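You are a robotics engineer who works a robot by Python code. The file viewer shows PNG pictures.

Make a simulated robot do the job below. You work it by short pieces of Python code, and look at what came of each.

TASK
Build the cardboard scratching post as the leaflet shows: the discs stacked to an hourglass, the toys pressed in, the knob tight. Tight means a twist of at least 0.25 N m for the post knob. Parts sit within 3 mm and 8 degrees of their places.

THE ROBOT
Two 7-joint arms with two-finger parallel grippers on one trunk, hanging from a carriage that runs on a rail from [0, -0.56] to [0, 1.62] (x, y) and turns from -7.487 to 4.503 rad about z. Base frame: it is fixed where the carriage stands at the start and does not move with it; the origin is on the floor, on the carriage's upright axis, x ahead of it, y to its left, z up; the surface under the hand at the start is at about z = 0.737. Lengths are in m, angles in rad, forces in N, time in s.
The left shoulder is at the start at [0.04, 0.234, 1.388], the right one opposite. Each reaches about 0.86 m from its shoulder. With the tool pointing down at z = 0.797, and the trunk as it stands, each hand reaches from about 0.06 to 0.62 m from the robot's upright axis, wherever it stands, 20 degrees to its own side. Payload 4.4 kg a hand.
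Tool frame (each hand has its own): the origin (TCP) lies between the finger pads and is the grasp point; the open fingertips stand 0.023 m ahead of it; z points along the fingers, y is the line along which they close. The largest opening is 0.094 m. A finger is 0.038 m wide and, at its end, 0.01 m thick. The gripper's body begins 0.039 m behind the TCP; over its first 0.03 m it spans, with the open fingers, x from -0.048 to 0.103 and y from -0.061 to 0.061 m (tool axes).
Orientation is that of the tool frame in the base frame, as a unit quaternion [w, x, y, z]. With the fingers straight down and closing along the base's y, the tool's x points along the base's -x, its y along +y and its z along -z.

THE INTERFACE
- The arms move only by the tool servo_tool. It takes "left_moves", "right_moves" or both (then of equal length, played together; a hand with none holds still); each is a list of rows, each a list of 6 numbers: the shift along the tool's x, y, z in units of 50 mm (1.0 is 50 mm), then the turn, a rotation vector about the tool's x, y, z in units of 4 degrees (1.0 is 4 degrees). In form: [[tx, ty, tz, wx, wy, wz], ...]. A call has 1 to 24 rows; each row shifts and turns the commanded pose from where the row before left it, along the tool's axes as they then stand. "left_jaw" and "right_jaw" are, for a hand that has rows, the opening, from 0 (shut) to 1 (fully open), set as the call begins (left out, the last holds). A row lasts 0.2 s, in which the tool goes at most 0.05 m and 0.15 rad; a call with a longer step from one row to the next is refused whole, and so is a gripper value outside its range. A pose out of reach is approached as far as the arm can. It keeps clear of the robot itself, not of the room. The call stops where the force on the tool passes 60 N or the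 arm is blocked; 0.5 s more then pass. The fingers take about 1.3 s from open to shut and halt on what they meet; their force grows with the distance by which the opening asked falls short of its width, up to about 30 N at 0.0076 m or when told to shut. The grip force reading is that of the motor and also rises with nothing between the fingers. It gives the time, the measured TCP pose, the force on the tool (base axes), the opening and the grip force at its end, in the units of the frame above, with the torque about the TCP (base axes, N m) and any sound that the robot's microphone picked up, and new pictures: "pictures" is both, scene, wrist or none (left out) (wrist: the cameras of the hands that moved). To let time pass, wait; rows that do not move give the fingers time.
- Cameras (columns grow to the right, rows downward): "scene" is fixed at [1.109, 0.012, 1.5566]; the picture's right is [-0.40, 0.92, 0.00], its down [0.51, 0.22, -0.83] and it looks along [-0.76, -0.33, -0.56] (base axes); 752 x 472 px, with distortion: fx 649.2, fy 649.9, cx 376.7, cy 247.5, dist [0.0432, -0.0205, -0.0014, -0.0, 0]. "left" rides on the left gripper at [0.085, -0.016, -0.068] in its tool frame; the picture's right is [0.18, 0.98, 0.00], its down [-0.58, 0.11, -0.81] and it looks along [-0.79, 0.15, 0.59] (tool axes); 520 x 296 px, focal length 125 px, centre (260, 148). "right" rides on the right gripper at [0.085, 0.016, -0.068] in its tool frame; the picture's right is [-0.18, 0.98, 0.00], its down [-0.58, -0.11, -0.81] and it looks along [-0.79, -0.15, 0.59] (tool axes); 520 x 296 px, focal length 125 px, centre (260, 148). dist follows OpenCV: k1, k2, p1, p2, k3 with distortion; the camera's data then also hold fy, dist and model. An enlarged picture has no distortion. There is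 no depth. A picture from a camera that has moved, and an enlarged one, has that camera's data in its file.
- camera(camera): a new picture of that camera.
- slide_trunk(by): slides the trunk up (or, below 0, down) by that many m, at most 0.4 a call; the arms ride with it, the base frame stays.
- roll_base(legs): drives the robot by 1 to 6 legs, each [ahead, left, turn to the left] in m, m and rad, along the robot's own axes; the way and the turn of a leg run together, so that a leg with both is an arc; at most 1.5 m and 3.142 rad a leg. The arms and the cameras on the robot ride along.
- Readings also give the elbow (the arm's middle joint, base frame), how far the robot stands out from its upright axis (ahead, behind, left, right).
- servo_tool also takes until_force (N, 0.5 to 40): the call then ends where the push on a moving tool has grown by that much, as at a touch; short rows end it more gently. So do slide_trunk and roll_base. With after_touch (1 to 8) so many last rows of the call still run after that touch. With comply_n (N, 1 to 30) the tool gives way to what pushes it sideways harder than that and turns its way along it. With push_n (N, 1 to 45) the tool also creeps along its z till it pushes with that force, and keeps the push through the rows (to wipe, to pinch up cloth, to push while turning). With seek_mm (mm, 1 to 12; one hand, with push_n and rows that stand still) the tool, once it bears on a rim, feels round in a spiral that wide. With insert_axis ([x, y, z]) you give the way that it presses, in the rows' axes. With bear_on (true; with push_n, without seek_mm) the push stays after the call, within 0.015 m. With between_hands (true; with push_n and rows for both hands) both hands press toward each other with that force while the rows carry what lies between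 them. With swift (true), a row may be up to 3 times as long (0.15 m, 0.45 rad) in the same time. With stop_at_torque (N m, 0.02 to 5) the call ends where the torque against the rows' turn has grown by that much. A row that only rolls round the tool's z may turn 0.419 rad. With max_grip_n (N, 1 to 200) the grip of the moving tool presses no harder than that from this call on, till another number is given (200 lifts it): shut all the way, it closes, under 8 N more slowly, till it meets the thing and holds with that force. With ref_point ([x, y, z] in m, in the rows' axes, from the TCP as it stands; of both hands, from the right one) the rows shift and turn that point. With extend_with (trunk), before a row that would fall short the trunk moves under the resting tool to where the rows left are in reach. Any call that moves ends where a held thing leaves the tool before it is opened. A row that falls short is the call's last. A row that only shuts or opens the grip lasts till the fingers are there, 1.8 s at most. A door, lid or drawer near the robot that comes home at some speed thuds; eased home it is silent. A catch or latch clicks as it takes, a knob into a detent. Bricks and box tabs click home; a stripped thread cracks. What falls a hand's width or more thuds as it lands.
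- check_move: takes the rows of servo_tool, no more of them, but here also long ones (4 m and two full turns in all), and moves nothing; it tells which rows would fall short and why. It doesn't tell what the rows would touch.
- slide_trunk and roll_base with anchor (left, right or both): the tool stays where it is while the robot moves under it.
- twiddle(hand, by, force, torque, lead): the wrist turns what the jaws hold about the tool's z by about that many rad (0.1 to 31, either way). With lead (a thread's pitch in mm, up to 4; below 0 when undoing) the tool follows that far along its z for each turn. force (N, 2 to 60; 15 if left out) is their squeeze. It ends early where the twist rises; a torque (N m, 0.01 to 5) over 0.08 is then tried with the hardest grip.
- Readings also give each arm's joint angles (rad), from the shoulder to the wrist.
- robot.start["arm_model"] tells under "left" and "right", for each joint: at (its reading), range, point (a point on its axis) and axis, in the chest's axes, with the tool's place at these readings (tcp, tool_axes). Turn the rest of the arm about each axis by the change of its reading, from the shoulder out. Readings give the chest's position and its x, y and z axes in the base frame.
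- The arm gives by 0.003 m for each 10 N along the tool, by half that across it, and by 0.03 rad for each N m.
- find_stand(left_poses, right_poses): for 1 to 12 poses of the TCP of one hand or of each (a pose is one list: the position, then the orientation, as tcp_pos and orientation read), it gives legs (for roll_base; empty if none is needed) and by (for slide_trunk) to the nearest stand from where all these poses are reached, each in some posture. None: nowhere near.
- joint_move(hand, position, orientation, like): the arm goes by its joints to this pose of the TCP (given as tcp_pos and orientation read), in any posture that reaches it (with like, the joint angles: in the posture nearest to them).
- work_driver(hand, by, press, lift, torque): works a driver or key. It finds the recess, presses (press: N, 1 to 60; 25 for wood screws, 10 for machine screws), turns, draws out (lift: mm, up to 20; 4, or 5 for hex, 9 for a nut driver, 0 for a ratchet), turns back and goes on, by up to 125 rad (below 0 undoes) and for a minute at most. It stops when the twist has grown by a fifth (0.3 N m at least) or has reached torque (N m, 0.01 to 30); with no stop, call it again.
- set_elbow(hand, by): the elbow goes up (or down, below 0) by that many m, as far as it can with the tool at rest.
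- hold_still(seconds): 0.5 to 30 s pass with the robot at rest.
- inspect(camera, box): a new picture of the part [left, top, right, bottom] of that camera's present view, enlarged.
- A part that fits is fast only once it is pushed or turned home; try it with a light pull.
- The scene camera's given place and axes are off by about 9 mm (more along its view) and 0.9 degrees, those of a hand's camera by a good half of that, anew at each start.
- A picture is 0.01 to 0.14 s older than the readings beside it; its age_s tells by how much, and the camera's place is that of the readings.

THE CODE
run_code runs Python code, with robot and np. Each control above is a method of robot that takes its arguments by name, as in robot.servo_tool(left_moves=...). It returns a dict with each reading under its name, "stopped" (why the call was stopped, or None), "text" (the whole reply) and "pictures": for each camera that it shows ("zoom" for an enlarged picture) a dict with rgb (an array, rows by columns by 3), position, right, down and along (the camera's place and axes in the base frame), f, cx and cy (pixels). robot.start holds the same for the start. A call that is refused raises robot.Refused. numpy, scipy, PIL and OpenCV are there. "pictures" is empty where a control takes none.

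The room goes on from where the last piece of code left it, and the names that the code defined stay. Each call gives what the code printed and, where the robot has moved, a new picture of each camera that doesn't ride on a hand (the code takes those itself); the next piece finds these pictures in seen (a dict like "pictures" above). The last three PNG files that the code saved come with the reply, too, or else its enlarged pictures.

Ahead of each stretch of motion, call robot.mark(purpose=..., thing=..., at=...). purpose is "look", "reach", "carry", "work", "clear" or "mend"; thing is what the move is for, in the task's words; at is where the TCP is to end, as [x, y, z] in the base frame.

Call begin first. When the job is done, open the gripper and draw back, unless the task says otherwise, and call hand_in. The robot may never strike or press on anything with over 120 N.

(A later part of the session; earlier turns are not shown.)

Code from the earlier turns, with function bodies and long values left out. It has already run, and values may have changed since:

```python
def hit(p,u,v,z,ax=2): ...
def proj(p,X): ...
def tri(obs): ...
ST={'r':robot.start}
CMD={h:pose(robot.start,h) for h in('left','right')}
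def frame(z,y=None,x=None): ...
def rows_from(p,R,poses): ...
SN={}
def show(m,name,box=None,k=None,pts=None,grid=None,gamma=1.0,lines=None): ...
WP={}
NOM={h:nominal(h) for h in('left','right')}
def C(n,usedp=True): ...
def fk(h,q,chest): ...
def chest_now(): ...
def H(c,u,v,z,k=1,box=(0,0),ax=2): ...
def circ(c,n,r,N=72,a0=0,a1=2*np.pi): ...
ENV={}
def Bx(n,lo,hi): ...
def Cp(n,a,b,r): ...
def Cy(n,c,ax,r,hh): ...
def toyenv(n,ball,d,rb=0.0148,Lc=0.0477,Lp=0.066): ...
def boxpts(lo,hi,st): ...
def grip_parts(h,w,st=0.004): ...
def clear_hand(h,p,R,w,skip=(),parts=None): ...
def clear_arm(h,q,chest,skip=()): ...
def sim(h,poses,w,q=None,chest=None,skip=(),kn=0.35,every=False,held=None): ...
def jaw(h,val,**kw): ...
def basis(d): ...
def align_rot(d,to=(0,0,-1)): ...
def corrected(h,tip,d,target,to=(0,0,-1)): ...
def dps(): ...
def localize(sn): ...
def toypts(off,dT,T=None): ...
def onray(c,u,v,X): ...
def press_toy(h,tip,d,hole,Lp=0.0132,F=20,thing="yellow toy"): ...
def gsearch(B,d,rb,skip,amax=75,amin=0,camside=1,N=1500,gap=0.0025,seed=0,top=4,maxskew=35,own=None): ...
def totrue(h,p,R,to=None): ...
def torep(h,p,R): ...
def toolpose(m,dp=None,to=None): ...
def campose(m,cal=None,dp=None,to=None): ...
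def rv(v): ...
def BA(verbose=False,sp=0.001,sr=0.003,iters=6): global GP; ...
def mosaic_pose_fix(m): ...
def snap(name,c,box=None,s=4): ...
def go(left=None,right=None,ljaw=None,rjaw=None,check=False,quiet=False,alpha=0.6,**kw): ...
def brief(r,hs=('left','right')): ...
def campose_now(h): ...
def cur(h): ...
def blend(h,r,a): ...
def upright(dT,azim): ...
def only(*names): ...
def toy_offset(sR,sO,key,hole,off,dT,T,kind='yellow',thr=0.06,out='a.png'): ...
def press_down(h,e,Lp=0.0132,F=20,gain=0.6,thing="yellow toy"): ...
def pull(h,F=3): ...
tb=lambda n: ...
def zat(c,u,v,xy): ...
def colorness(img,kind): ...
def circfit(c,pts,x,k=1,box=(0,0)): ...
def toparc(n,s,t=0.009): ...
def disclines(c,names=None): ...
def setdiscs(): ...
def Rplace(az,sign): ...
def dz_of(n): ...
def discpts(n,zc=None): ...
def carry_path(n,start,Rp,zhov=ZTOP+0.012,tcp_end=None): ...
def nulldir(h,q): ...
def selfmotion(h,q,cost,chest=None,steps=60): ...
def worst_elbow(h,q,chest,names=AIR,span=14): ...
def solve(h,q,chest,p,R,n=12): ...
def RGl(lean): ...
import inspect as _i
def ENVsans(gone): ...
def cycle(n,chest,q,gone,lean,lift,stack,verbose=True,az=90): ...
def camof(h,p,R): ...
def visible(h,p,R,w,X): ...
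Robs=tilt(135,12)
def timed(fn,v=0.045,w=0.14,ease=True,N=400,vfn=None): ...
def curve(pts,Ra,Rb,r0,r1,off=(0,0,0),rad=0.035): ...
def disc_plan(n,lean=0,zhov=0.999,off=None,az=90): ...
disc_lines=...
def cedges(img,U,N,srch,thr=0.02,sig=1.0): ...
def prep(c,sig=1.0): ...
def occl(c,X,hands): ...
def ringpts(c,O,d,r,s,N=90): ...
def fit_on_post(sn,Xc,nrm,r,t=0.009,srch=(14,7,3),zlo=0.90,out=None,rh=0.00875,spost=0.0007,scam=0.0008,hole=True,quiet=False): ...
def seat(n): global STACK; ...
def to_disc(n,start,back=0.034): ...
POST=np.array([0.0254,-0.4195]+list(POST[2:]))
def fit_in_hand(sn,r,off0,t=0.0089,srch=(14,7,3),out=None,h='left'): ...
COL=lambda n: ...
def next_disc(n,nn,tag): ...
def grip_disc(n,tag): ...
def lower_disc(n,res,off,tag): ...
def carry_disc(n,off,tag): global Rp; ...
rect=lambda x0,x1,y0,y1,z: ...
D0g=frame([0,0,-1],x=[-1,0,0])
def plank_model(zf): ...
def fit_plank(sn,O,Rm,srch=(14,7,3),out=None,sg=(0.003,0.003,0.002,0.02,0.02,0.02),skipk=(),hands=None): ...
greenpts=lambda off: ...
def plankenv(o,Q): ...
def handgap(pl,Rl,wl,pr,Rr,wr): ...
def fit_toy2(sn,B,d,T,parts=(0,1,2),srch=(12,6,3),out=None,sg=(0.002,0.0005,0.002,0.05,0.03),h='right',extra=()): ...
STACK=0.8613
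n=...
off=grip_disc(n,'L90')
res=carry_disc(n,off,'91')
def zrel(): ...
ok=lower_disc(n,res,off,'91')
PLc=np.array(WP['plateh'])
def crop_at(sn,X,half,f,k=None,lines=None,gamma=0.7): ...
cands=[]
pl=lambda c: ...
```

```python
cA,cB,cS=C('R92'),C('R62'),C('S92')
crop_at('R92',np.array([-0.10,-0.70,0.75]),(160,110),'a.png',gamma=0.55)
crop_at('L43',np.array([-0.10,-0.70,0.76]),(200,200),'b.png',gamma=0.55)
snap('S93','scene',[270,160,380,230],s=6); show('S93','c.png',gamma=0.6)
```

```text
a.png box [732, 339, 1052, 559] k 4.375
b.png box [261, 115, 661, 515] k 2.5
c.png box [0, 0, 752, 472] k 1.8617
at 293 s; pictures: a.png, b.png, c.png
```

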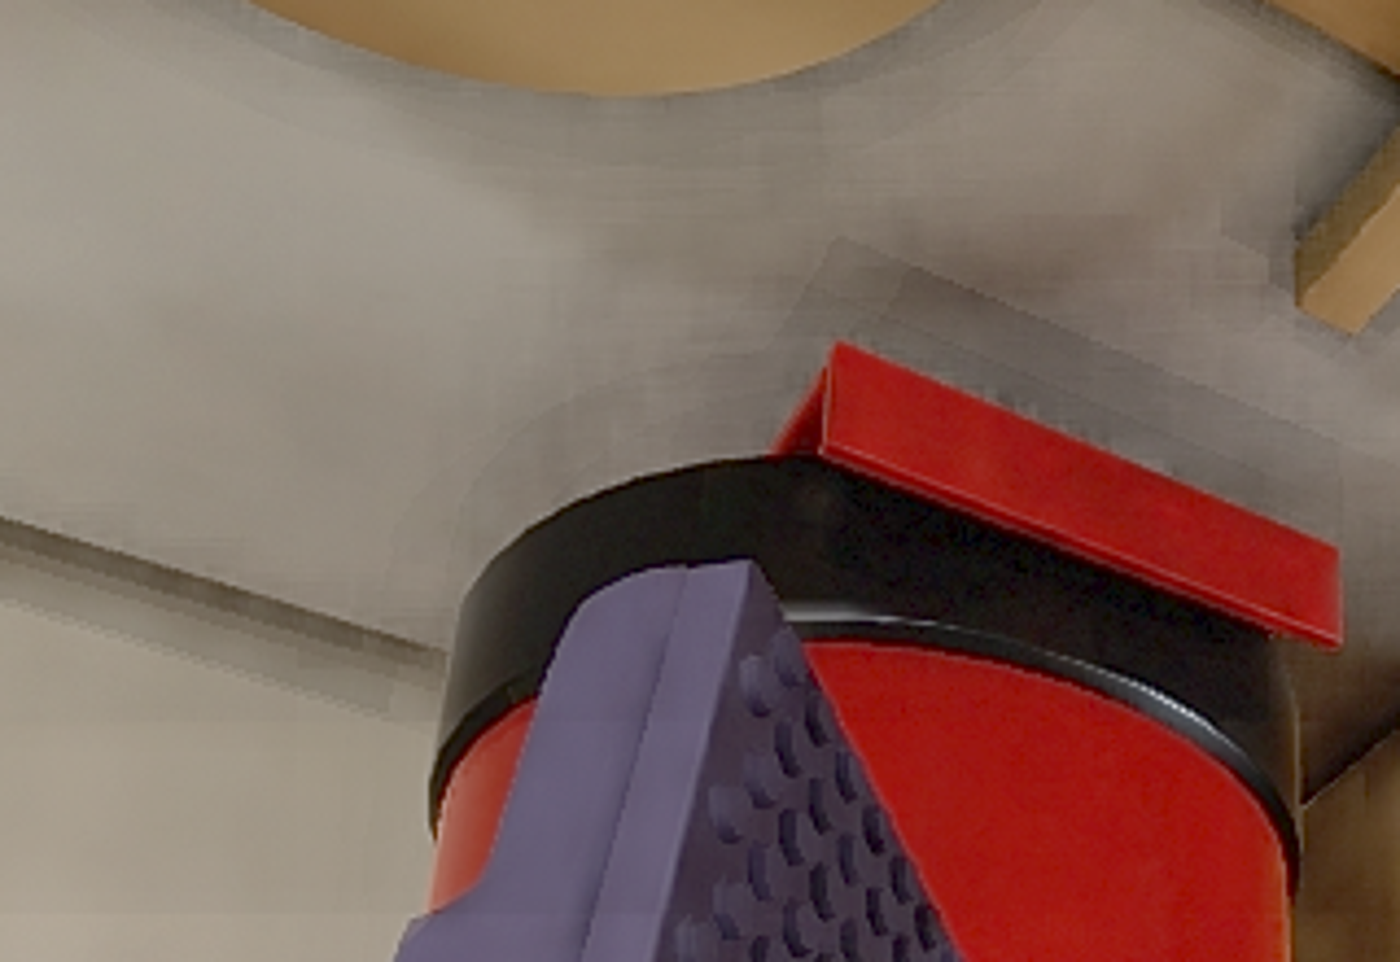

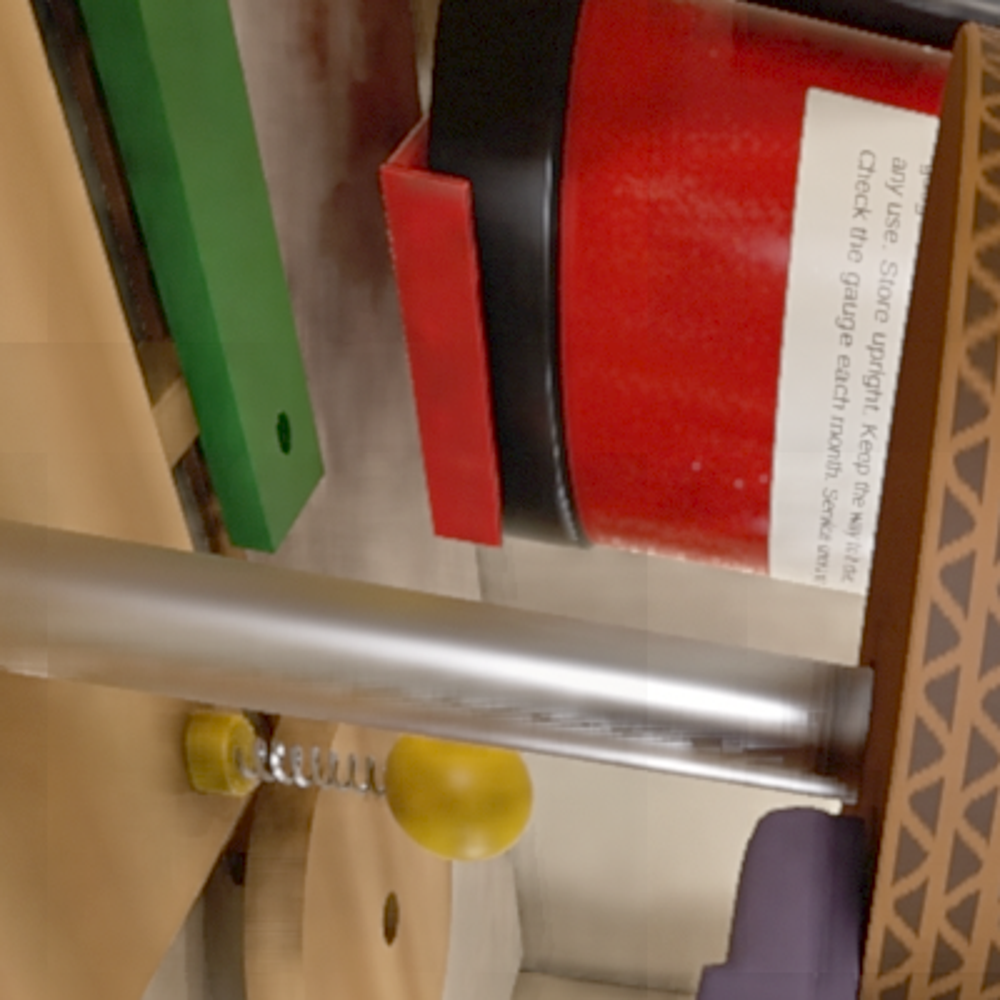

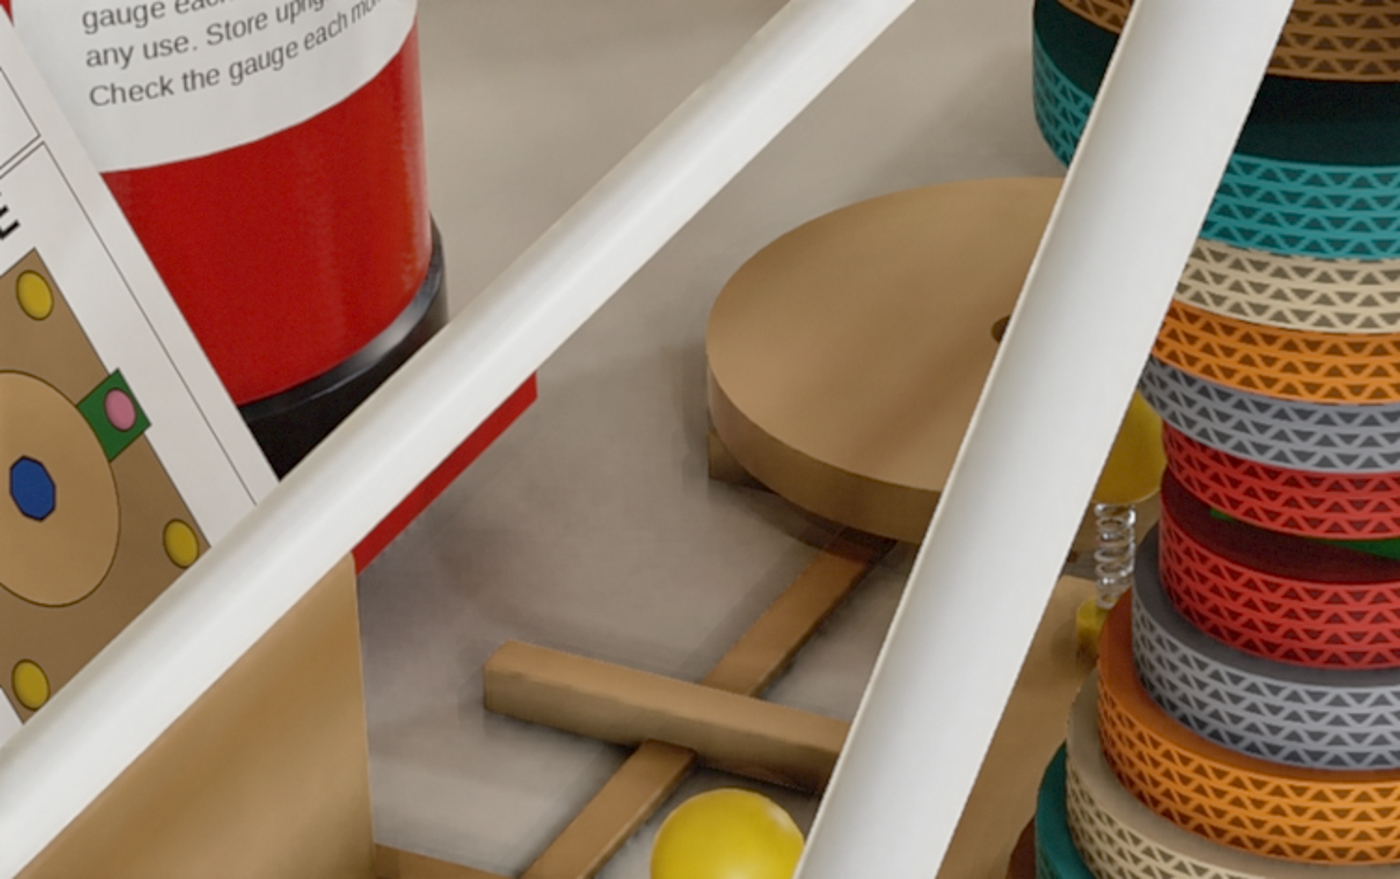

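```python
cL=C('L43'); cS=C('S93')
A=lambda u,v:(cA,u/4.375+732,v/4.375+339); Bq=lambda u,v:(cL,u/2.5+261,v/2.5+115); Sq=lambda u,v:(cS,u/1.8617,v/1.8617)
print('lip -x bottom',tri([A(838,342),Bq(436,537),Sq(537,397)]))
print('lip -x top',tri([A(822,452),Bq(500,546)]))
print('lip +x bottom',tri([A(1339,548),Bq(382,166)]))
print('lip +x top',tri([A(1341,648),Bq(470,179)]))
print('batten far end low',hit(*Sq(709,478),0.7188),'top',hit(*Sq(709,434),0.7308))
print('green batten end low',hit(*Sq(485,708),0.7188),'top',hit(*Sq(485,664),0.7308),hit(*Sq(511,641),0.7308))
print('batten near end',hit(*Bq(232,880),0.7188),hit(*Sq(1070,558),0.7188))
print('stick',hit(*Sq(700,683),0.7228),hit(*Sq(752,694),0.7228),hit(*Sq(758,700),0.7188))
for u,v in[(625,100),(265,315),(528,152)]: print(H(cA,u,v,0.7188).round(3),H(cA,u,v,0.751).round(3))
```

```text
lip -x bottom (array([-0.0936, -0.6594,  0.7498]), array([0.0004, 0.0005, 0.0005]))
lip -x top (array([-0.094 , -0.6627,  0.7678]), array([0.0003, 0.0003]))
lip +x bottom (array([-0.0041, -0.66  ,  0.7493]), array([0.0002, 0.0002]))
lip +x top (array([-0.0034, -0.6614,  0.7691]), array([0.0005, 0.0005]))
batten far end low [-0.124  -0.6334  0.7188] top [-0.1231 -0.6326  0.7308]
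green batten end low [-0.0195 -0.6338  0.7188] top [-0.0183 -0.6325  0.7308] [-0.0287 -0.6318  0.7308]
batten near end [-0.1333 -0.5459  0.7188] [-0.126  -0.5461  0.7188]
stick [-0.0414 -0.5938  0.7228] [-0.0421 -0.5819  0.7228] [-0.046  -0.5825  0.7188]
[-0.251 -0.591  0.719] [-0.242 -0.57   0.751]
[-0.419 -0.813  0.719] [-0.39  -0.766  0.751]
[-0.286 -0.635  0.719] [-0.273 -0.609  0.751]
at 293 s; pictures: none, as the robot has not moved
```

```python
Cp('ext',[-0.049,-0.735,0.82],[-0.049,-0.735,1.25],0.074) if False else None
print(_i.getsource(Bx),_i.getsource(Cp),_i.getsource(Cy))
def boxenv(lo,hi):
    lo,hi=np.array(lo,float),np.array(hi,float); c=(lo+hi)/2; hh=(hi-lo)/2
    def f(P):
        L=np.abs(P-c)-hh; return np.linalg.norm(np.maximum(L,0),axis=1)+np.minimum(L.max(1),0)
    return f
def cylenv(c,d,r,hh):
    c=np.array(c,float); d=np.array(d,float)/np.linalg.norm(d)
    def f(P):
        a=(P-c)@d; L=np.stack([np.linalg.norm(P-c-np.outer(a,d),axis=1)-r,np.abs(a)-hh],1); return np.linalg.norm(np.maximum(L,0),axis=1)+np.minimum(L.max(1),0)
    return f
ENV['ext']=cylenv([-0.049,-0.735,1.0],[0,0,1],0.073,0.25); ENV['lip']=boxenv([-0.094,-0.80,0.7495],[-0.004,-0.659,0.769])
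ENV['bat1']=boxenv([-0.136,-0.634,0.718],[-0.124,-0.545,0.7308]); ENV['bat2']=boxenv([-0.220,-0.634,0.718],[-0.208,-0.545,0.7308]); ENV['stick']=boxenv([-0.21,-0.595,0.718],[0.06,-0.582,0.7228])
toyenv('pinkon',[-0.0766,-0.4196,0.897],[0,0,-1],rb=0.0129,Lc=0.032,Lp=0.04)
def Rscoop(az,pitch):
    a,t=np.radians([az,pitch]); return frame([-np.cos(a)*np.cos(t),-np.sin(a)*np.cos(t),-np.sin(t)],y=[0,0,-1])
def from_tip(tipb,R,w): return np.array(tipb)-R@[0,w/2+0.010,0.023]     # tipb: the lower fingertip's lower edge, middle
qR=np.array(ST['r']['right_joint angles']); SK=['plate','table2']
def score(tipb,az,pitch,w,q=qR):
    R=Rscoop(az,pitch); p=from_tip(tipb,R,w); q,e,el=solve('right',q,chest_now(),p,R)
    cs=sorted([c_ for c_ in clear_hand('right',p,R,w,SK) if not(c_[1]=='f+' and c_[2] in('table','stick'))]+clear_arm('right',q,chest_now(),SK))
    return q,[(round(d*1000,1),a,b) for d,a,b in cs[:4]]
for az in(90,86,82):
    u=np.array([np.cos(np.radians(az)),np.sin(np.radians(az)),0])
    for pitch,w in((20,0.066),(22,0.06)):
        q,cs=score(np.array([-0.172,-0.577,0.729])+u*0.078,az,pitch,w); print('start',az,pitch,w,cs,q.round(2))
    for pitch,w in((13,0.055),(14,0.066),(15,0.075)):
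        q2,cs=score(np.array([-0.170,-0.639,0.7245])+u*0.052,az,pitch,w,q); print('  ins',az,pitch,w,cs,q2.round(2))
```

```text
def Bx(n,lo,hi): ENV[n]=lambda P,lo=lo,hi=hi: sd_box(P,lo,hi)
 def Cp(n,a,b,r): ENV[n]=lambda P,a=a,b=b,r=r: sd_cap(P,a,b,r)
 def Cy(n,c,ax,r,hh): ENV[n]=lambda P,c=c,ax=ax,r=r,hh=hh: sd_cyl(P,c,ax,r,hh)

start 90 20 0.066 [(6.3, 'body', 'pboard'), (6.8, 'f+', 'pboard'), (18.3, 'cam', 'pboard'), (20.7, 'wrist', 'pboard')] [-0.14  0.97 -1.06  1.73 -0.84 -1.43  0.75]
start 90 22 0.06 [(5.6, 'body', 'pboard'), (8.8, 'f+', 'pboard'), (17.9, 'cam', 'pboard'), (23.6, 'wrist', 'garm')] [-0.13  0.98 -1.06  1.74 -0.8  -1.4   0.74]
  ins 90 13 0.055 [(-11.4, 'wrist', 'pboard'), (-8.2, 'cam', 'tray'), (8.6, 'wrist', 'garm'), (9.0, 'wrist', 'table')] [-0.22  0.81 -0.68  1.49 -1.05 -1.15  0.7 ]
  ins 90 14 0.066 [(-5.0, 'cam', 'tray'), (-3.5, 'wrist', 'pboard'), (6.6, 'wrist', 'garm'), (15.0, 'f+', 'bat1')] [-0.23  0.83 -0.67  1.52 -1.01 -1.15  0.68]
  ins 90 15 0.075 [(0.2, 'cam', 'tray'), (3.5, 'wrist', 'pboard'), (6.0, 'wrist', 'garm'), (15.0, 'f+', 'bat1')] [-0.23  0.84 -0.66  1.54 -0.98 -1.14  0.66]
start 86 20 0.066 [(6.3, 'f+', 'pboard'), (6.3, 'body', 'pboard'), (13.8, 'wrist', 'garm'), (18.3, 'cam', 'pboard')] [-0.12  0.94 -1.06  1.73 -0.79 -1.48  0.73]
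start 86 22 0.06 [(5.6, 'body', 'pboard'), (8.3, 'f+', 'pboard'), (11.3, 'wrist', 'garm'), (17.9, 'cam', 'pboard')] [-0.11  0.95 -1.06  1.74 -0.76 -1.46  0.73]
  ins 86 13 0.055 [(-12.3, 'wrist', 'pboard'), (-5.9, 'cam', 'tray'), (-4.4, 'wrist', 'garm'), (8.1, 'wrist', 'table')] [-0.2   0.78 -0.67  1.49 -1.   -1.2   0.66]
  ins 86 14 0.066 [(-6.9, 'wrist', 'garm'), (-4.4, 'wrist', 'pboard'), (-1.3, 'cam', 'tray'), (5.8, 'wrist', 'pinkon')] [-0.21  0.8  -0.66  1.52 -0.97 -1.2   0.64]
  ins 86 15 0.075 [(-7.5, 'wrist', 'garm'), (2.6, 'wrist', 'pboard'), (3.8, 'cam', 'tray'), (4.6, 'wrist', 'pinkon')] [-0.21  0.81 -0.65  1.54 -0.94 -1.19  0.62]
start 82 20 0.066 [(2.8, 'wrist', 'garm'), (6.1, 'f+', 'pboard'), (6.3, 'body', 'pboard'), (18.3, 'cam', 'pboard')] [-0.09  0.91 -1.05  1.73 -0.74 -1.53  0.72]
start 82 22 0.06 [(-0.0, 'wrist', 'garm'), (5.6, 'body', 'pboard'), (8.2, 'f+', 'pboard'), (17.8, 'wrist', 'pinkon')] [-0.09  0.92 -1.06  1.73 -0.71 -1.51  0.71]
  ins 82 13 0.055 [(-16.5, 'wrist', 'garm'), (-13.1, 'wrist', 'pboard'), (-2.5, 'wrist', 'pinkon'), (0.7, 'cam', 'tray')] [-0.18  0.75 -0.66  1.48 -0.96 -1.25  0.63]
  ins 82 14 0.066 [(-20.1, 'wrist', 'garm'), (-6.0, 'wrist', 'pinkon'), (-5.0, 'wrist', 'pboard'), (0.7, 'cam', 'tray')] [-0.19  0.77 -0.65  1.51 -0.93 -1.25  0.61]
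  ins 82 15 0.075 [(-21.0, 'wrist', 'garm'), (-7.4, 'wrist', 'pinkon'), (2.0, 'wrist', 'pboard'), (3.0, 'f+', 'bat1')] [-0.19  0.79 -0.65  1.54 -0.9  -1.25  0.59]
at 293 s; pictures: none, as the robot has not moved
```

```python
def wrist_geo(h,q,p,R):
    pts,axs,t,T=fk(h,np.array(q),chest_now()); Q=R@T.T; return (pts-t)@Q.T+p, axs@Q.T
qL65=[0.649,1.192,-1.457,2.211,0.819,-1.204,0.271]
pts,axs=wrist_geo('right',qL65,np.array([-0.0536,-0.4207,0.8785]),D0g); print((pts[4:]-[-0.0536,-0.4207,0.8785]).round(4),axs[4:].round(3))
c=C('L65'); show('L65','a.png',[750,280,1200,750],lines=[proj(c,circ(pts[5]+s*axs[5],axs[5],0.042)) for s in(-0.045,0.045)],gamma=0.5)
q43=[0.611,1.524,-1.332,2.239,0.857,-0.911,0.871]
pts,axs=wrist_geo('right',q43,np.array([-0.1202,-0.5016,0.9411]),Robs)
c=C('L43'); show('L43','b.png',[700,460,1080,800],lines=[proj(c,circ(pts[5]+s*axs[5],axs[5],0.042)) for s in(-0.045,0.045)],gamma=0.5)
snap('S94','scene',[335,0,460,125],s=6); c=C('S94')
pts,axs=wrist_geo('right',ST['r']['right_joint angles'],*cur('right'))
show('S94','c.png',lines=[proj(c,circ(pts[5]+s*axs[5],axs[5],0.042)) for s in(-0.045,0.045)],gamma=0.5)
```

```text
[[-0.199  -0.0553  0.2414]
 [ 0.0001  0.      0.162 ]
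 [ 0.0001 -0.0001  0.107 ]] [[ 0.899  0.25  -0.359]
 [ 0.268 -0.964  0.   ]
 [-0.     0.    -1.   ]]
a.png box [750, 280, 1200, 750] k 2.1277
b.png box [700, 460, 1080, 800] k 2.9412
c.png box [0, 0, 755, 748] k 1.3369
at 293 s; pictures: a.png, b.png, c.png
```

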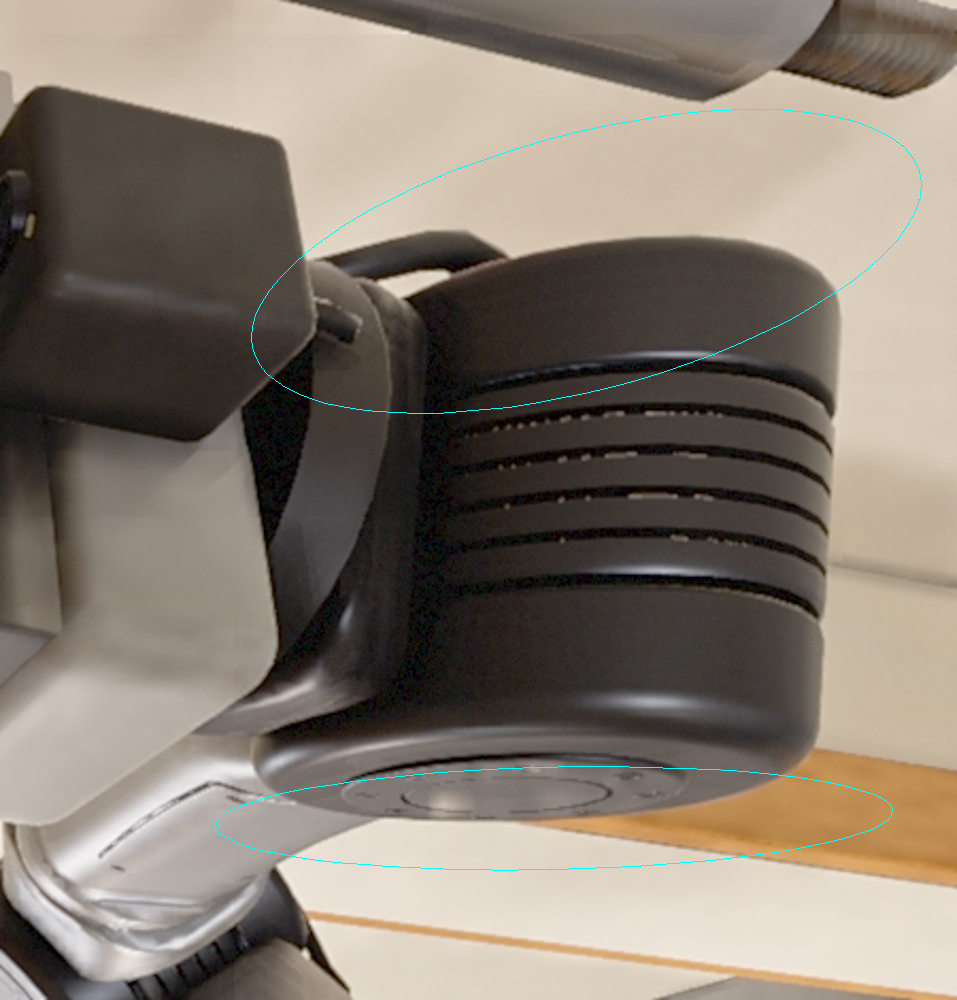

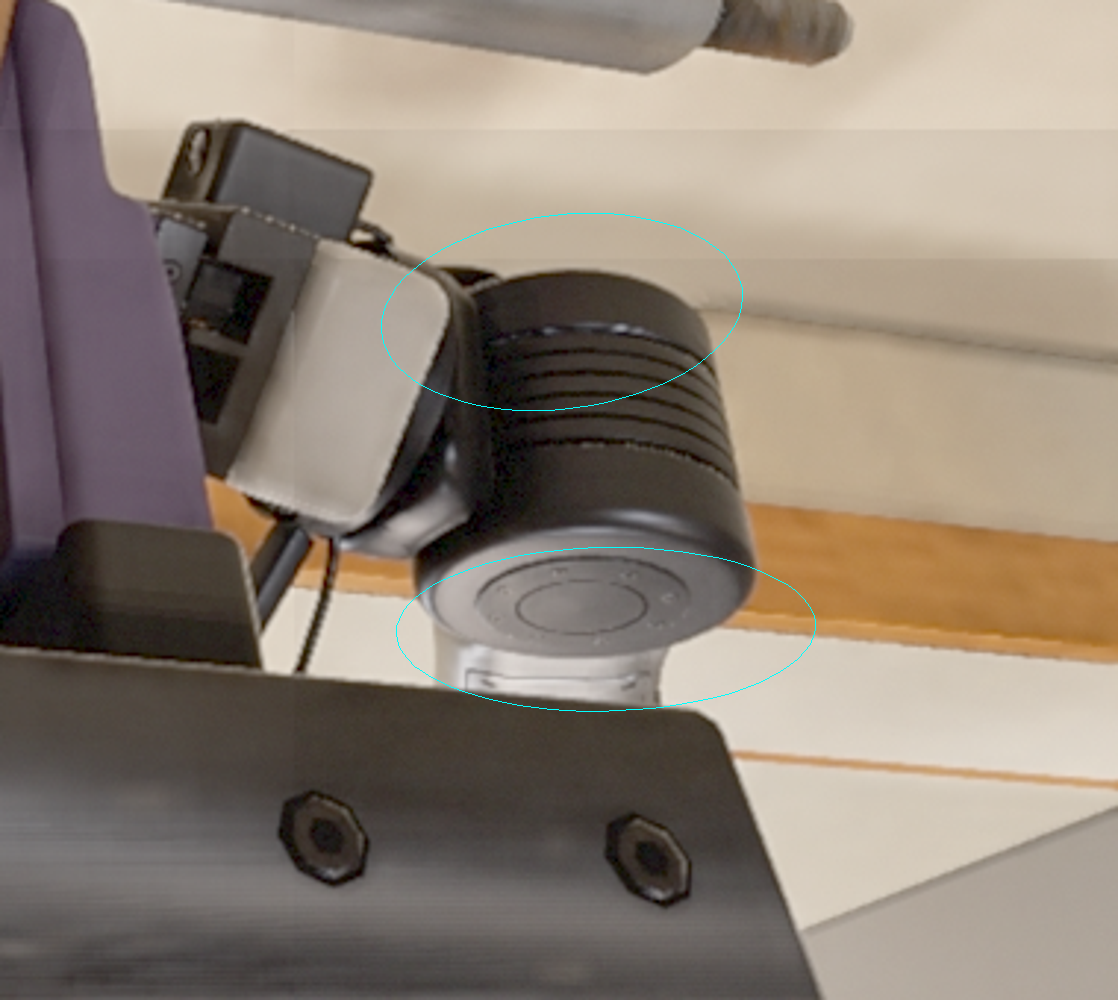

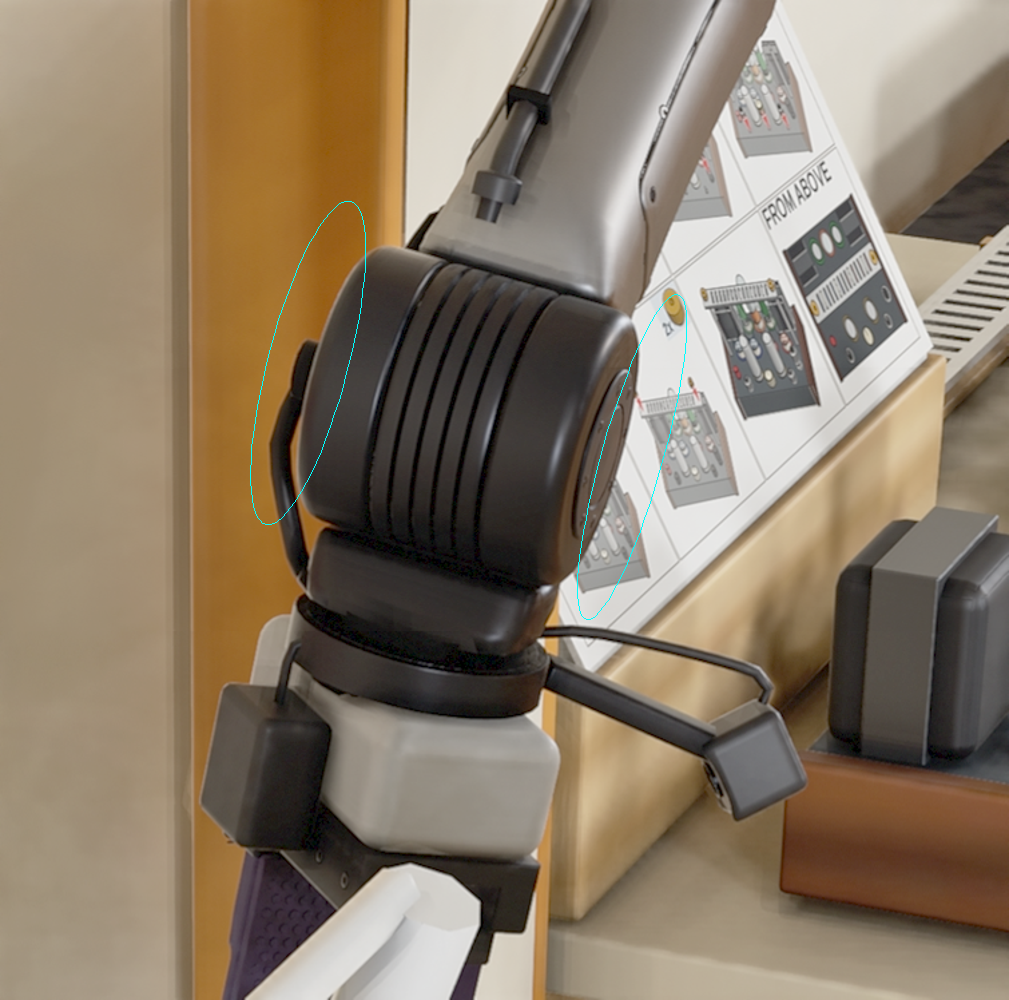

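```python
_gp_old=grip_parts
def grip_parts(h,w,st=0.004):
    o=_gp_old(h,w,st); P,Q=NOM[h]; s=-1 if h=='left' else 1
    o['cam']=np.vstack([boxpts([-0.015,-0.015,-0.029],[0.015,0.015,0.003],0.005)@Q.T+P,boxpts([0.03,s*0.012-0.008,-0.112],[0.085,s*0.012+0.008,-0.088],0.008)])
    if w>0.06:
        rk=boxpts([-0.02,0.04,-0.056],[0.02,w/2+0.0145,-0.039],st); o['rack']=np.vstack([rk,rk*[1,-1,1]])
    return o
def cylpts(c,d,r,s0,s1): return np.vstack([circ(c+s*np.array(d),d,rr,24) for s in np.linspace(s0,s1,6) for rr in(r,)]+[circ(c+s*np.array(d),d,r*0.5,12) for s in(s0,s1)])
def clear_arm(h,q,chest,skip=()):
    pts,axs,t,T=fk(h,q,chest); res=[]; u=np.linspace(0,1,12)[:,None]
    L={'upper':(pts[1]+u*(pts[3]-pts[1]),0.055),'elbow':(pts[3]+(u-0.5)*0.06*axs[3],0.058),'fore':(pts[4]+u*0.8*(pts[5]-pts[4]),0.042),'fore0':(pts[3]+u*(pts[4]-pts[3]),0.05),
       'wrist':(cylpts(pts[5],axs[5],0.038,-0.041,0.041),0),'neck':(cylpts(pts[6],axs[6],0.036,-0.03,0.012),0)}
    for ln,(Q,r) in L.items():
        for n_,f in ENV.items():
            if n_ not in skip: res.append((float(f(Q).min()-r),ln,n_))
    return sorted(res)
c=C('S94'); p,R=cur('right'); o=grip_parts('right',0.052)
show('S94','a.png',pts=proj(c,o['cam'][::7]@R.T+p),gamma=0.6)
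for az in(94,90,86):
    u=np.array([np.cos(np.radians(az)),np.sin(np.radians(az)),0])
    for pitch,w in((21,0.066),):
        q,cs=score(np.array([-0.172,-0.577,0.729])+u*0.078,az,pitch,w); print('start',az,pitch,w,cs,q.round(2))
    for pitch,w in((14,0.058),(14,0.066),(16,0.066),(15,0.075)):
        q2,cs=score(np.array([-0.170,-0.639,0.7245])+u*0.052,az,pitch,w,q); print('  ins',az,pitch,w,cs,q2.round(2))
```

```text
a.png box [0, 0, 755, 748] k 1.3369
start 94 21 0.066 [(7.3, 'f+', 'pboard'), (7.4, 'body', 'pboard'), (7.8, 'rack', 'pboard'), (27.8, 'body', 'table')] [-0.15  1.   -1.07  1.73 -0.87 -1.36  0.77]
  ins 94 14 0.058 [(-1.0, 'cam', 'tray'), (12.0, 'body', 'table'), (12.1, 'wrist', 'pboard'), (12.2, 'f+', 'bat2')] [-0.24  0.85 -0.69  1.5  -1.07 -1.1   0.73]
  ins 94 14 0.066 [(2.9, 'cam', 'tray'), (12.2, 'f+', 'bat2'), (15.8, 'body', 'table'), (15.9, 'wrist', 'pboard')] [-0.24  0.86 -0.68  1.51 -1.06 -1.1   0.73]
  ins 94 16 0.066 [(5.5, 'cam', 'tray'), (12.3, 'f+', 'bat2'), (18.0, 'body', 'table'), (18.4, 'body', 'bat2')] [-0.24  0.87 -0.68  1.53 -1.02 -1.08  0.7 ]
  ins 94 15 0.075 [(8.5, 'cam', 'tray'), (12.2, 'f+', 'bat2'), (17.4, 'rack', 'table'), (18.6, 'f+', 'bat1')] [-0.24  0.87 -0.67  1.54 -1.03 -1.09  0.71]
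start 90 21 0.066 [(7.4, 'body', 'pboard'), (7.8, 'f+', 'pboard'), (7.9, 'rack', 'pboard'), (27.8, 'body', 'table')] [-0.13  0.98 -1.06  1.74 -0.82 -1.42  0.74]
  ins 90 14 0.058 [(-1.0, 'cam', 'tray'), (12.0, 'body', 'table'), (12.1, 'wrist', 'pboard'), (15.0, 'f+', 'bat1')] [-0.22  0.82 -0.67  1.5  -1.02 -1.14  0.69]
  ins 90 14 0.066 [(2.9, 'cam', 'tray'), (15.0, 'f+', 'bat1'), (15.8, 'body', 'table'), (16.0, 'wrist', 'pboard')] [-0.23  0.83 -0.67  1.52 -1.01 -1.15  0.68]
  ins 90 16 0.066 [(5.7, 'cam', 'tray'), (15.0, 'f+', 'bat1'), (18.0, 'body', 'table'), (18.5, 'rack', 'table')] [-0.23  0.84 -0.66  1.53 -0.97 -1.13  0.66]
  ins 90 15 0.075 [(8.6, 'cam', 'tray'), (15.0, 'f+', 'bat1'), (17.4, 'rack', 'table'), (19.0, 'f+', 'bat2')] [-0.23  0.84 -0.66  1.54 -0.98 -1.14  0.66]
start 86 21 0.066 [(7.3, 'f+', 'pboard'), (7.4, 'body', 'pboard'), (7.8, 'rack', 'pboard'), (27.8, 'body', 'table')] [-0.11  0.95 -1.06  1.74 -0.77 -1.47  0.73]
  ins 86 14 0.058 [(-1.0, 'cam', 'tray'), (8.6, 'f+', 'bat1'), (12.0, 'body', 'table'), (12.1, 'wrist', 'pboard')] [-0.21  0.79 -0.66  1.5  -0.98 -1.19  0.65]
  ins 86 14 0.066 [(2.9, 'cam', 'tray'), (8.6, 'f+', 'bat1'), (15.8, 'body', 'table'), (16.1, 'wrist', 'pboard')] [-0.21  0.8  -0.66  1.52 -0.97 -1.2   0.64]
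  ins 86 16 0.066 [(6.0, 'cam', 'tray'), (9.0, 'f+', 'bat1'), (16.8, 'wrist', 'garm'), (17.9, 'body', 'bat1')] [-0.21  0.81 -0.65  1.53 -0.93 -1.18  0.62]
  ins 86 15 0.075 [(8.8, 'cam', 'tray'), (8.8, 'f+', 'bat1'), (16.1, 'wrist', 'garm'), (17.4, 'rack', 'table')] [-0.21  0.81 -0.65  1.54 -0.94 -1.19  0.62]
at 293 s; pictures: a.png
```

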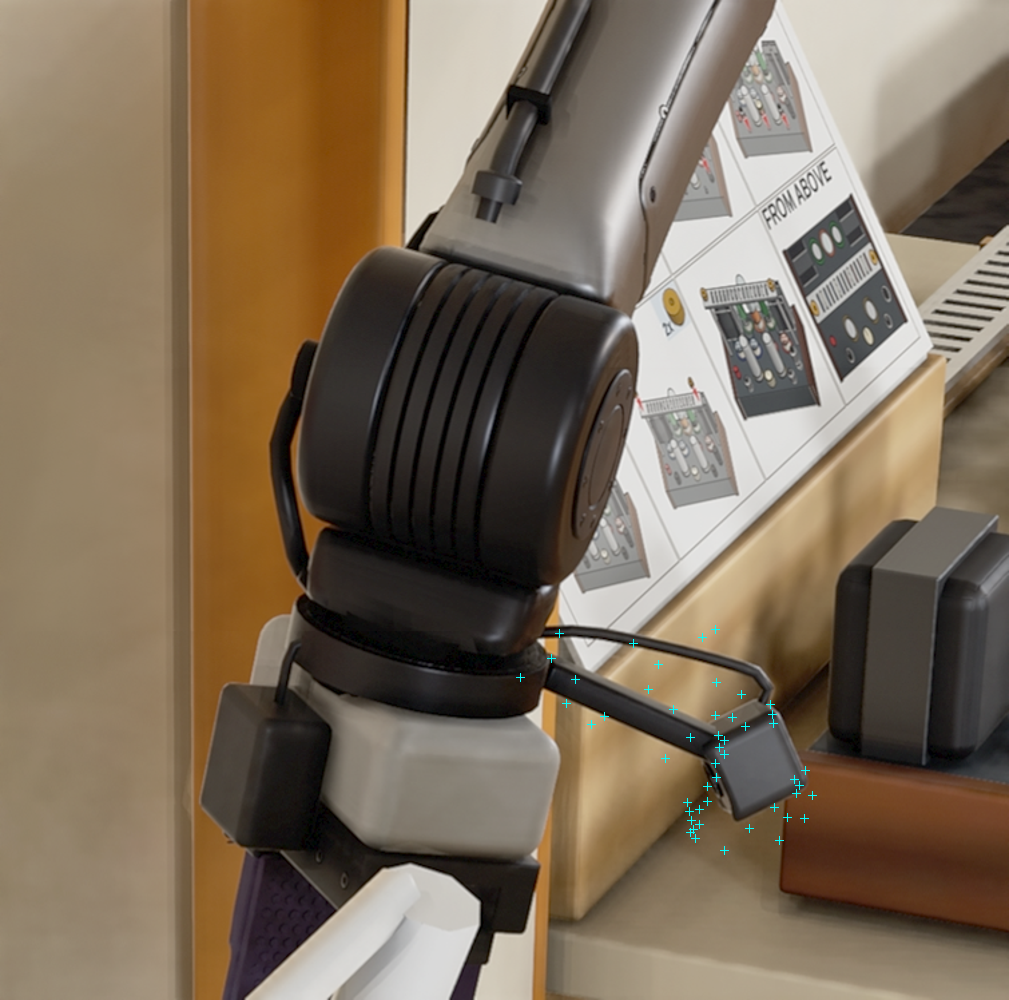

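```python
WS=0.072
R1=Rscoop(90,21); tip1=np.array([-0.1722,-0.4985,0.7295]); p1=from_tip(tip1,R1,WS)
R2=Rscoop(90,15.5); tip2=np.array([-0.1722,-0.5665,0.7290]); p2=from_tip(tip2,R2,WS)
tip3=np.array([-0.1722,-0.589,0.7243]); p3=from_tip(tip3,R2,WS); print(p1.round(4),p2.round(4),p3.round(4))
pr0,Rr0=CMD['right']
psR=timed(curve([pr0,[-0.175,-0.47,0.90],p1+[0,0.004,0.05],p1+[0,0,0.012]],pr0 is None or Rr0,R1,0.01,0.045,rad=0.025))
q=sim('right',psR,WS,skip=['table2'],every=True)
RLo=Rplace(60,1); pLo=np.array([0.115,-0.298,0.985]); pl0,Rl0=CMD['left']
psL=timed(curve([pl0,pl0+[0,0.042,0],pLo],Rl0,RLo,0.035,0.0,rad=0.02),v=0.035)
sim('left',psL,0.029,skip=[n]); print(len(psL),len(psR))
offPl=np.array([0,0,0.023-0.020+0.072])
for az in(90,105,120):
    Rq=Rplace(az,-1); pq=np.r_[POST[:2],1.02]-Rq@offPl
    for dz in(0,0.08):
        ch=(chest_now()[0]+[0,0,dz],chest_now()[1])
        qq,e,el=solve('right',q,ch,np.array([-0.17,-0.45,1.0]),Rscoop(90,0)); qq,e,el=solve('right',qq,ch,pq,Rq)
        print(az,dz,qq.round(2),round(e,4),el.round(3),round(handgap(pLo,RLo,0.029,pq,Rq,0.014),3))
N=len(psR); ex=[(p1,R1),(p2,R2),(p3,R2),(np.array([-0.172,-0.50,0.83]),Rscoop(90,0)),(np.array([-0.15,-0.42,1.03]),Rscoop(95,0)),(np.r_[POST[:2],1.03]-Rplace(100,-1)@offPl,Rplace(100,-1)),(np.r_[POST[:2],0.99]-Rplace(100,-1)@offPl,Rplace(100,-1))]
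print(robot.check_move(left_moves=rows_from(*CMD['left'],psL+[psL[-1]]*(N+len(ex)-len(psL))),right_moves=rows_from(*CMD['right'],psR+ex))['text'])
```

```text
[-0.1722 -0.4935  0.7807] [-0.1722 -0.5566  0.7795] [-0.1722 -0.5791  0.7748]
0 [-0.134 -0.491  0.933] [ 0.55  1.54 -1.35  2.27  0.73 -0.9   0.92] [-0.422 -0.442  1.278] 0.0 [(0.034, 'f+', 'pinkon'), (0.048, 'f+', 'garm')]
1 [-0.145 -0.485  0.924] [ 0.5   1.53 -1.36  2.3   0.53 -0.98  0.99] [-0.422 -0.442  1.272] 0.0 [(0.037, 'f+', 'pinkon'), (0.043, 'f+', 'garm')]
2 [-0.154 -0.481  0.917] [ 0.44  1.5  -1.37  2.32  0.34 -1.07  1.02] [-0.42  -0.442  1.263] 0.0 [(0.036, 'f+', 'pinkon'), (0.039, 'f+', 'garm')]
3 [-0.162 -0.477  0.909] [ 0.39  1.47 -1.39  2.33  0.17 -1.17  1.04] [-0.418 -0.442  1.251] 0.0 [(0.036, 'f+', 'pinkon'), (0.039, 'f+', 'garm')]
4 [-0.168 -0.475  0.901] [ 0.33  1.43 -1.4   2.31  0.02 -1.27  1.03] [-0.415 -0.441  1.235] 0.0 [(0.037, 'body', 'pinkon'), (0.039, 'f+', 'pinkon')]
5 [-0.172 -0.474  0.892] [ 0.29  1.39 -1.41  2.29 -0.13 -1.37  1.  ] [-0.411 -0.439  1.217] 0.0 [(0.037, 'body', 'pinkon'), (0.043, 'f+', 'garm')]
6 [-0.174 -0.476  0.882] [ 0.24  1.34 -1.42  2.24 -0.26 -1.45  0.96] [-0.407 -0.435  1.197] 0.0 [(0.036, 'box', 'pinkon'), (0.041, 'body', 'pinkon')]
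7 [-0.174 -0.478  0.87 ] [ 0.21  1.28 -1.43  2.18 -0.39 -1.52  0.91] [-0.401 -0.431  1.177] 0.0 [(0.031, 'box', 'pinkon'), (0.037, 'box', 'garm')]
8 [-0.173 -0.482  0.858] [ 0.18  1.22 -1.43  2.1  -0.51 -1.57  0.86] [-0.396 -0.425  1.157] 0.0 [(0.029, 'box', 'garm'), (0.033, 'box', 'pinkon')]
9 [-0.173 -0.486  0.843] [ 0.15  1.17 -1.43  2.   -0.64 -1.6   0.81] [-0.39  -0.417  1.137] 0.0 [(0.029, 'box', 'garm'), (0.035, 'box', 'pinkon')]
10 [-0.172 -0.492  0.81 ] [ 0.12  1.09 -1.41  1.86 -0.7  -1.57  0.82] [-0.379 -0.408  1.112] 0.0 [(0.017, 'f+', 'plate'), (0.03, 'box', 'garm')]
11 [-0.172 -0.494  0.793] [ 0.09  1.05 -1.38  1.79 -0.71 -1.54  0.83] [-0.376 -0.4    1.1  ] 0.0 [(0.004, 'f+', 'plate'), (0.019, 'f+', 'pboard')]
right 12 rows; ikerr 0.0000 maxdq 0.20 lim 0.19 q [ 0.09  1.05 -1.38  1.79 -0.71 -1.54  0.83] elb [-0.376 -0.4    1.1  ] [(4.3, 'f+', 'plate', 11), (19.2, 'f+', 'pboard', 11), (20.3, 'rack', 'pboard', 11), (22.7, 'body', 'pboard', 11), (22.7, 'f+', 'table', 11), (28.7, 'box', 'garm', 8), (31.0, 'box', 'pinkon', 7)]
left 6 rows; ikerr 0.0000 maxdq 0.23 lim 0.34 q [ 0.84  0.43 -1.89  2.02 -1.15 -0.6   0.32] elb [0.469 0.003 1.067] [(4.0, 'f-', 's_teal2', 0), (22.0, 'f-', 's_tan2', 0), (37.5, 'f-', 's_orange1', 0), (43.0, 'f+', 's_teal2', 0), (53.0, 'f+', 'post', 0), (53.0, 'f-', 'post', 0), (55.5, 'f-', 's_grey2', 0)]
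6 12
90 0 [-0.32  0.35 -0.81  2.32 -1.57 -1.56 -0.27] 0.0 [-0.296 -0.179  0.963] 0.014
90 0.08 [-0.33  0.36 -0.81  2.08 -1.57 -1.56 -0.02] 0.0 [-0.301 -0.18   1.044] 0.014
105 0 [-0.4   0.56 -0.81  2.41 -1.48 -1.39 -0.16] 0.0 [-0.361 -0.216  0.999] 0.047
105 0.08 [-0.39  0.55 -0.82  2.16 -1.54 -1.38  0.08] 0.0 [-0.357 -0.213  1.076] 0.047
120 0 [-0.43  0.82 -0.81  2.45 -1.42 -1.25  0.01] 0.0 [-0.413 -0.274  1.054] 0.079
120 0.08 [-0.42  0.76 -0.84  2.2  -1.53 -1.22  0.23] 0.0 [-0.401 -0.261  1.119] 0.079
every row is in reach
at 293 s; pictures: scene
```

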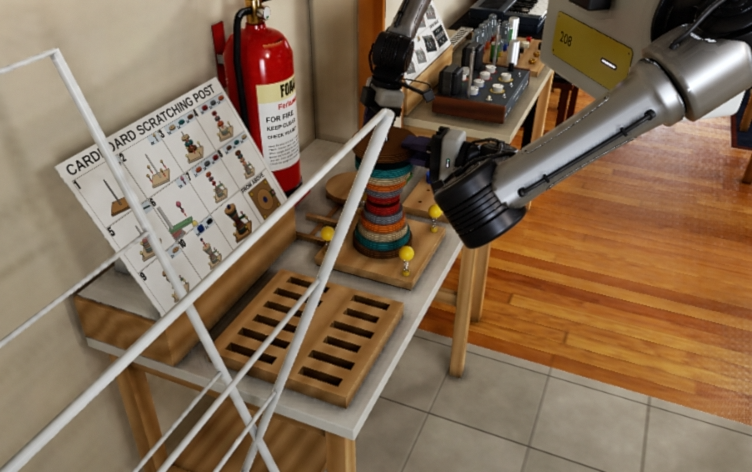

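```python
tip1=np.array([-0.1722,-0.4945,0.7325]); p1=from_tip(tip1,R1,WS)
psR=timed(curve([pr0,[-0.175,-0.468,0.90],p1+[0,0.004,0.06],p1],Rr0,R1,0.01,0.05,rad=0.025),vfn=lambda u:0.045 if u<0.75 else 0.025)
pLo=np.array([0.124,-0.300,0.985])
sim('right',psR,WS,skip=['table2'])
robot.mark(purpose='clear',thing='brown disc',at=[float(a) for a in pLo])
r=jaw('left',0.30); blend('left',r,0.5); pl0,Rl0=CMD['left']
psL=timed(curve([pl0,pl0+[0,0.042,0],pLo],Rl0,RLo,0.035,0.0,rad=0.02),v=0.035)
robot.mark(purpose='reach',thing='top plate',at=[float(a) for a in p3])
r=go(left=psL,right=psR,rjaw=WS/0.094); seat(n)
snap('R95','right',[120,0,440,222],s=4); c=C('R95'); p,R=cur('right'); w=r['right_gripper_width']
fin=lambda p,R,w:[p+rect(-0.019,0.019,w/2,w/2+0.010,0.023)@R.T]
show('R95','a.png',lines=[proj(c,circ([PLc[0],PLc[1],z],[0,0,1],0.072)) for z in(0.745,0.731)]+[proj(c,f) for f in fin(p,R,w)],gamma=0.6)
snap('L95','left',[60,0,400,200],s=3); c=C('L95'); show('L95','b.png',lines=disc_lines(c,np.r_[POST[:2],STACK-0.009],0.065),gamma=0.7)
```

```text
right 13 rows; ikerr 0.0000 maxdq 0.20 lim 0.19 q [ 0.06  1.03 -1.35  1.77 -0.73 -1.52  0.83] elb [-0.375 -0.393  1.092] [(6.0, 'f+', 'plate', 12), (9.3, 'f+', 'pboard', 12), (11.3, 'rack', 'pboard', 12), (13.7, 'body', 'pboard', 12), (13.7, 'f+', 'table', 12), (27.9, 'box', 'garm', 8), (30.3, 'box', 'pinkon', 7)]
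t 293.4 stopped: None
  left [ 0.0271 -0.3553  0.9795] z [-0.002 -1.    -0.006] y [ 0.    -0.006  1.   ] F [0.5, 0.4, -0.7] M [0.02, 0.0, 0.03] w 0.0286 g 0.6 elb [0.337, -0.1454, 1.0798] q [0.944, -0.12, -2.14, 1.796, -0.745, -1.501, 0.243]
left err mm [-1.6 -1.2 -0.2] deg [ 0.17 -0.02  0.29]
right err mm [ 1.9 -0.8 -0.4] deg [-0.25  0.05 -0.02]
t 296.4 stopped: None
  left [ 0.1214 -0.3015  0.985 ] z [-0.497 -0.868 -0.002] y [-0.    -0.003  1.   ] F [-0.2, 0.0, 0.7] M [0.0, 0.0, 0.05] w 0.0285 g 0.0 elb [0.4762, -0.072, 1.1359] q [1.136, 0.3, -2.213, 2.021, -1.131, -0.897, 0.543]
  right [-0.1706 -0.4911  0.7836] z [-0.001 -0.935 -0.354] y [-0.001  0.354 -0.935] F [0.2, -0.3, -0.1] M [-0.02, -0.01, 0.02] w 0.0721 g 0.1 elb [-0.3495, -0.426, 1.0998] q [0.312, 1.038, -1.679, 1.768, -0.634, -1.616, 0.935]
a.png box [0, 0, 1280, 888] k 1.0938
b.png box [0, 0, 1020, 600] k 1.3725
at 296 s; pictures: scene, a.png, b.png
```

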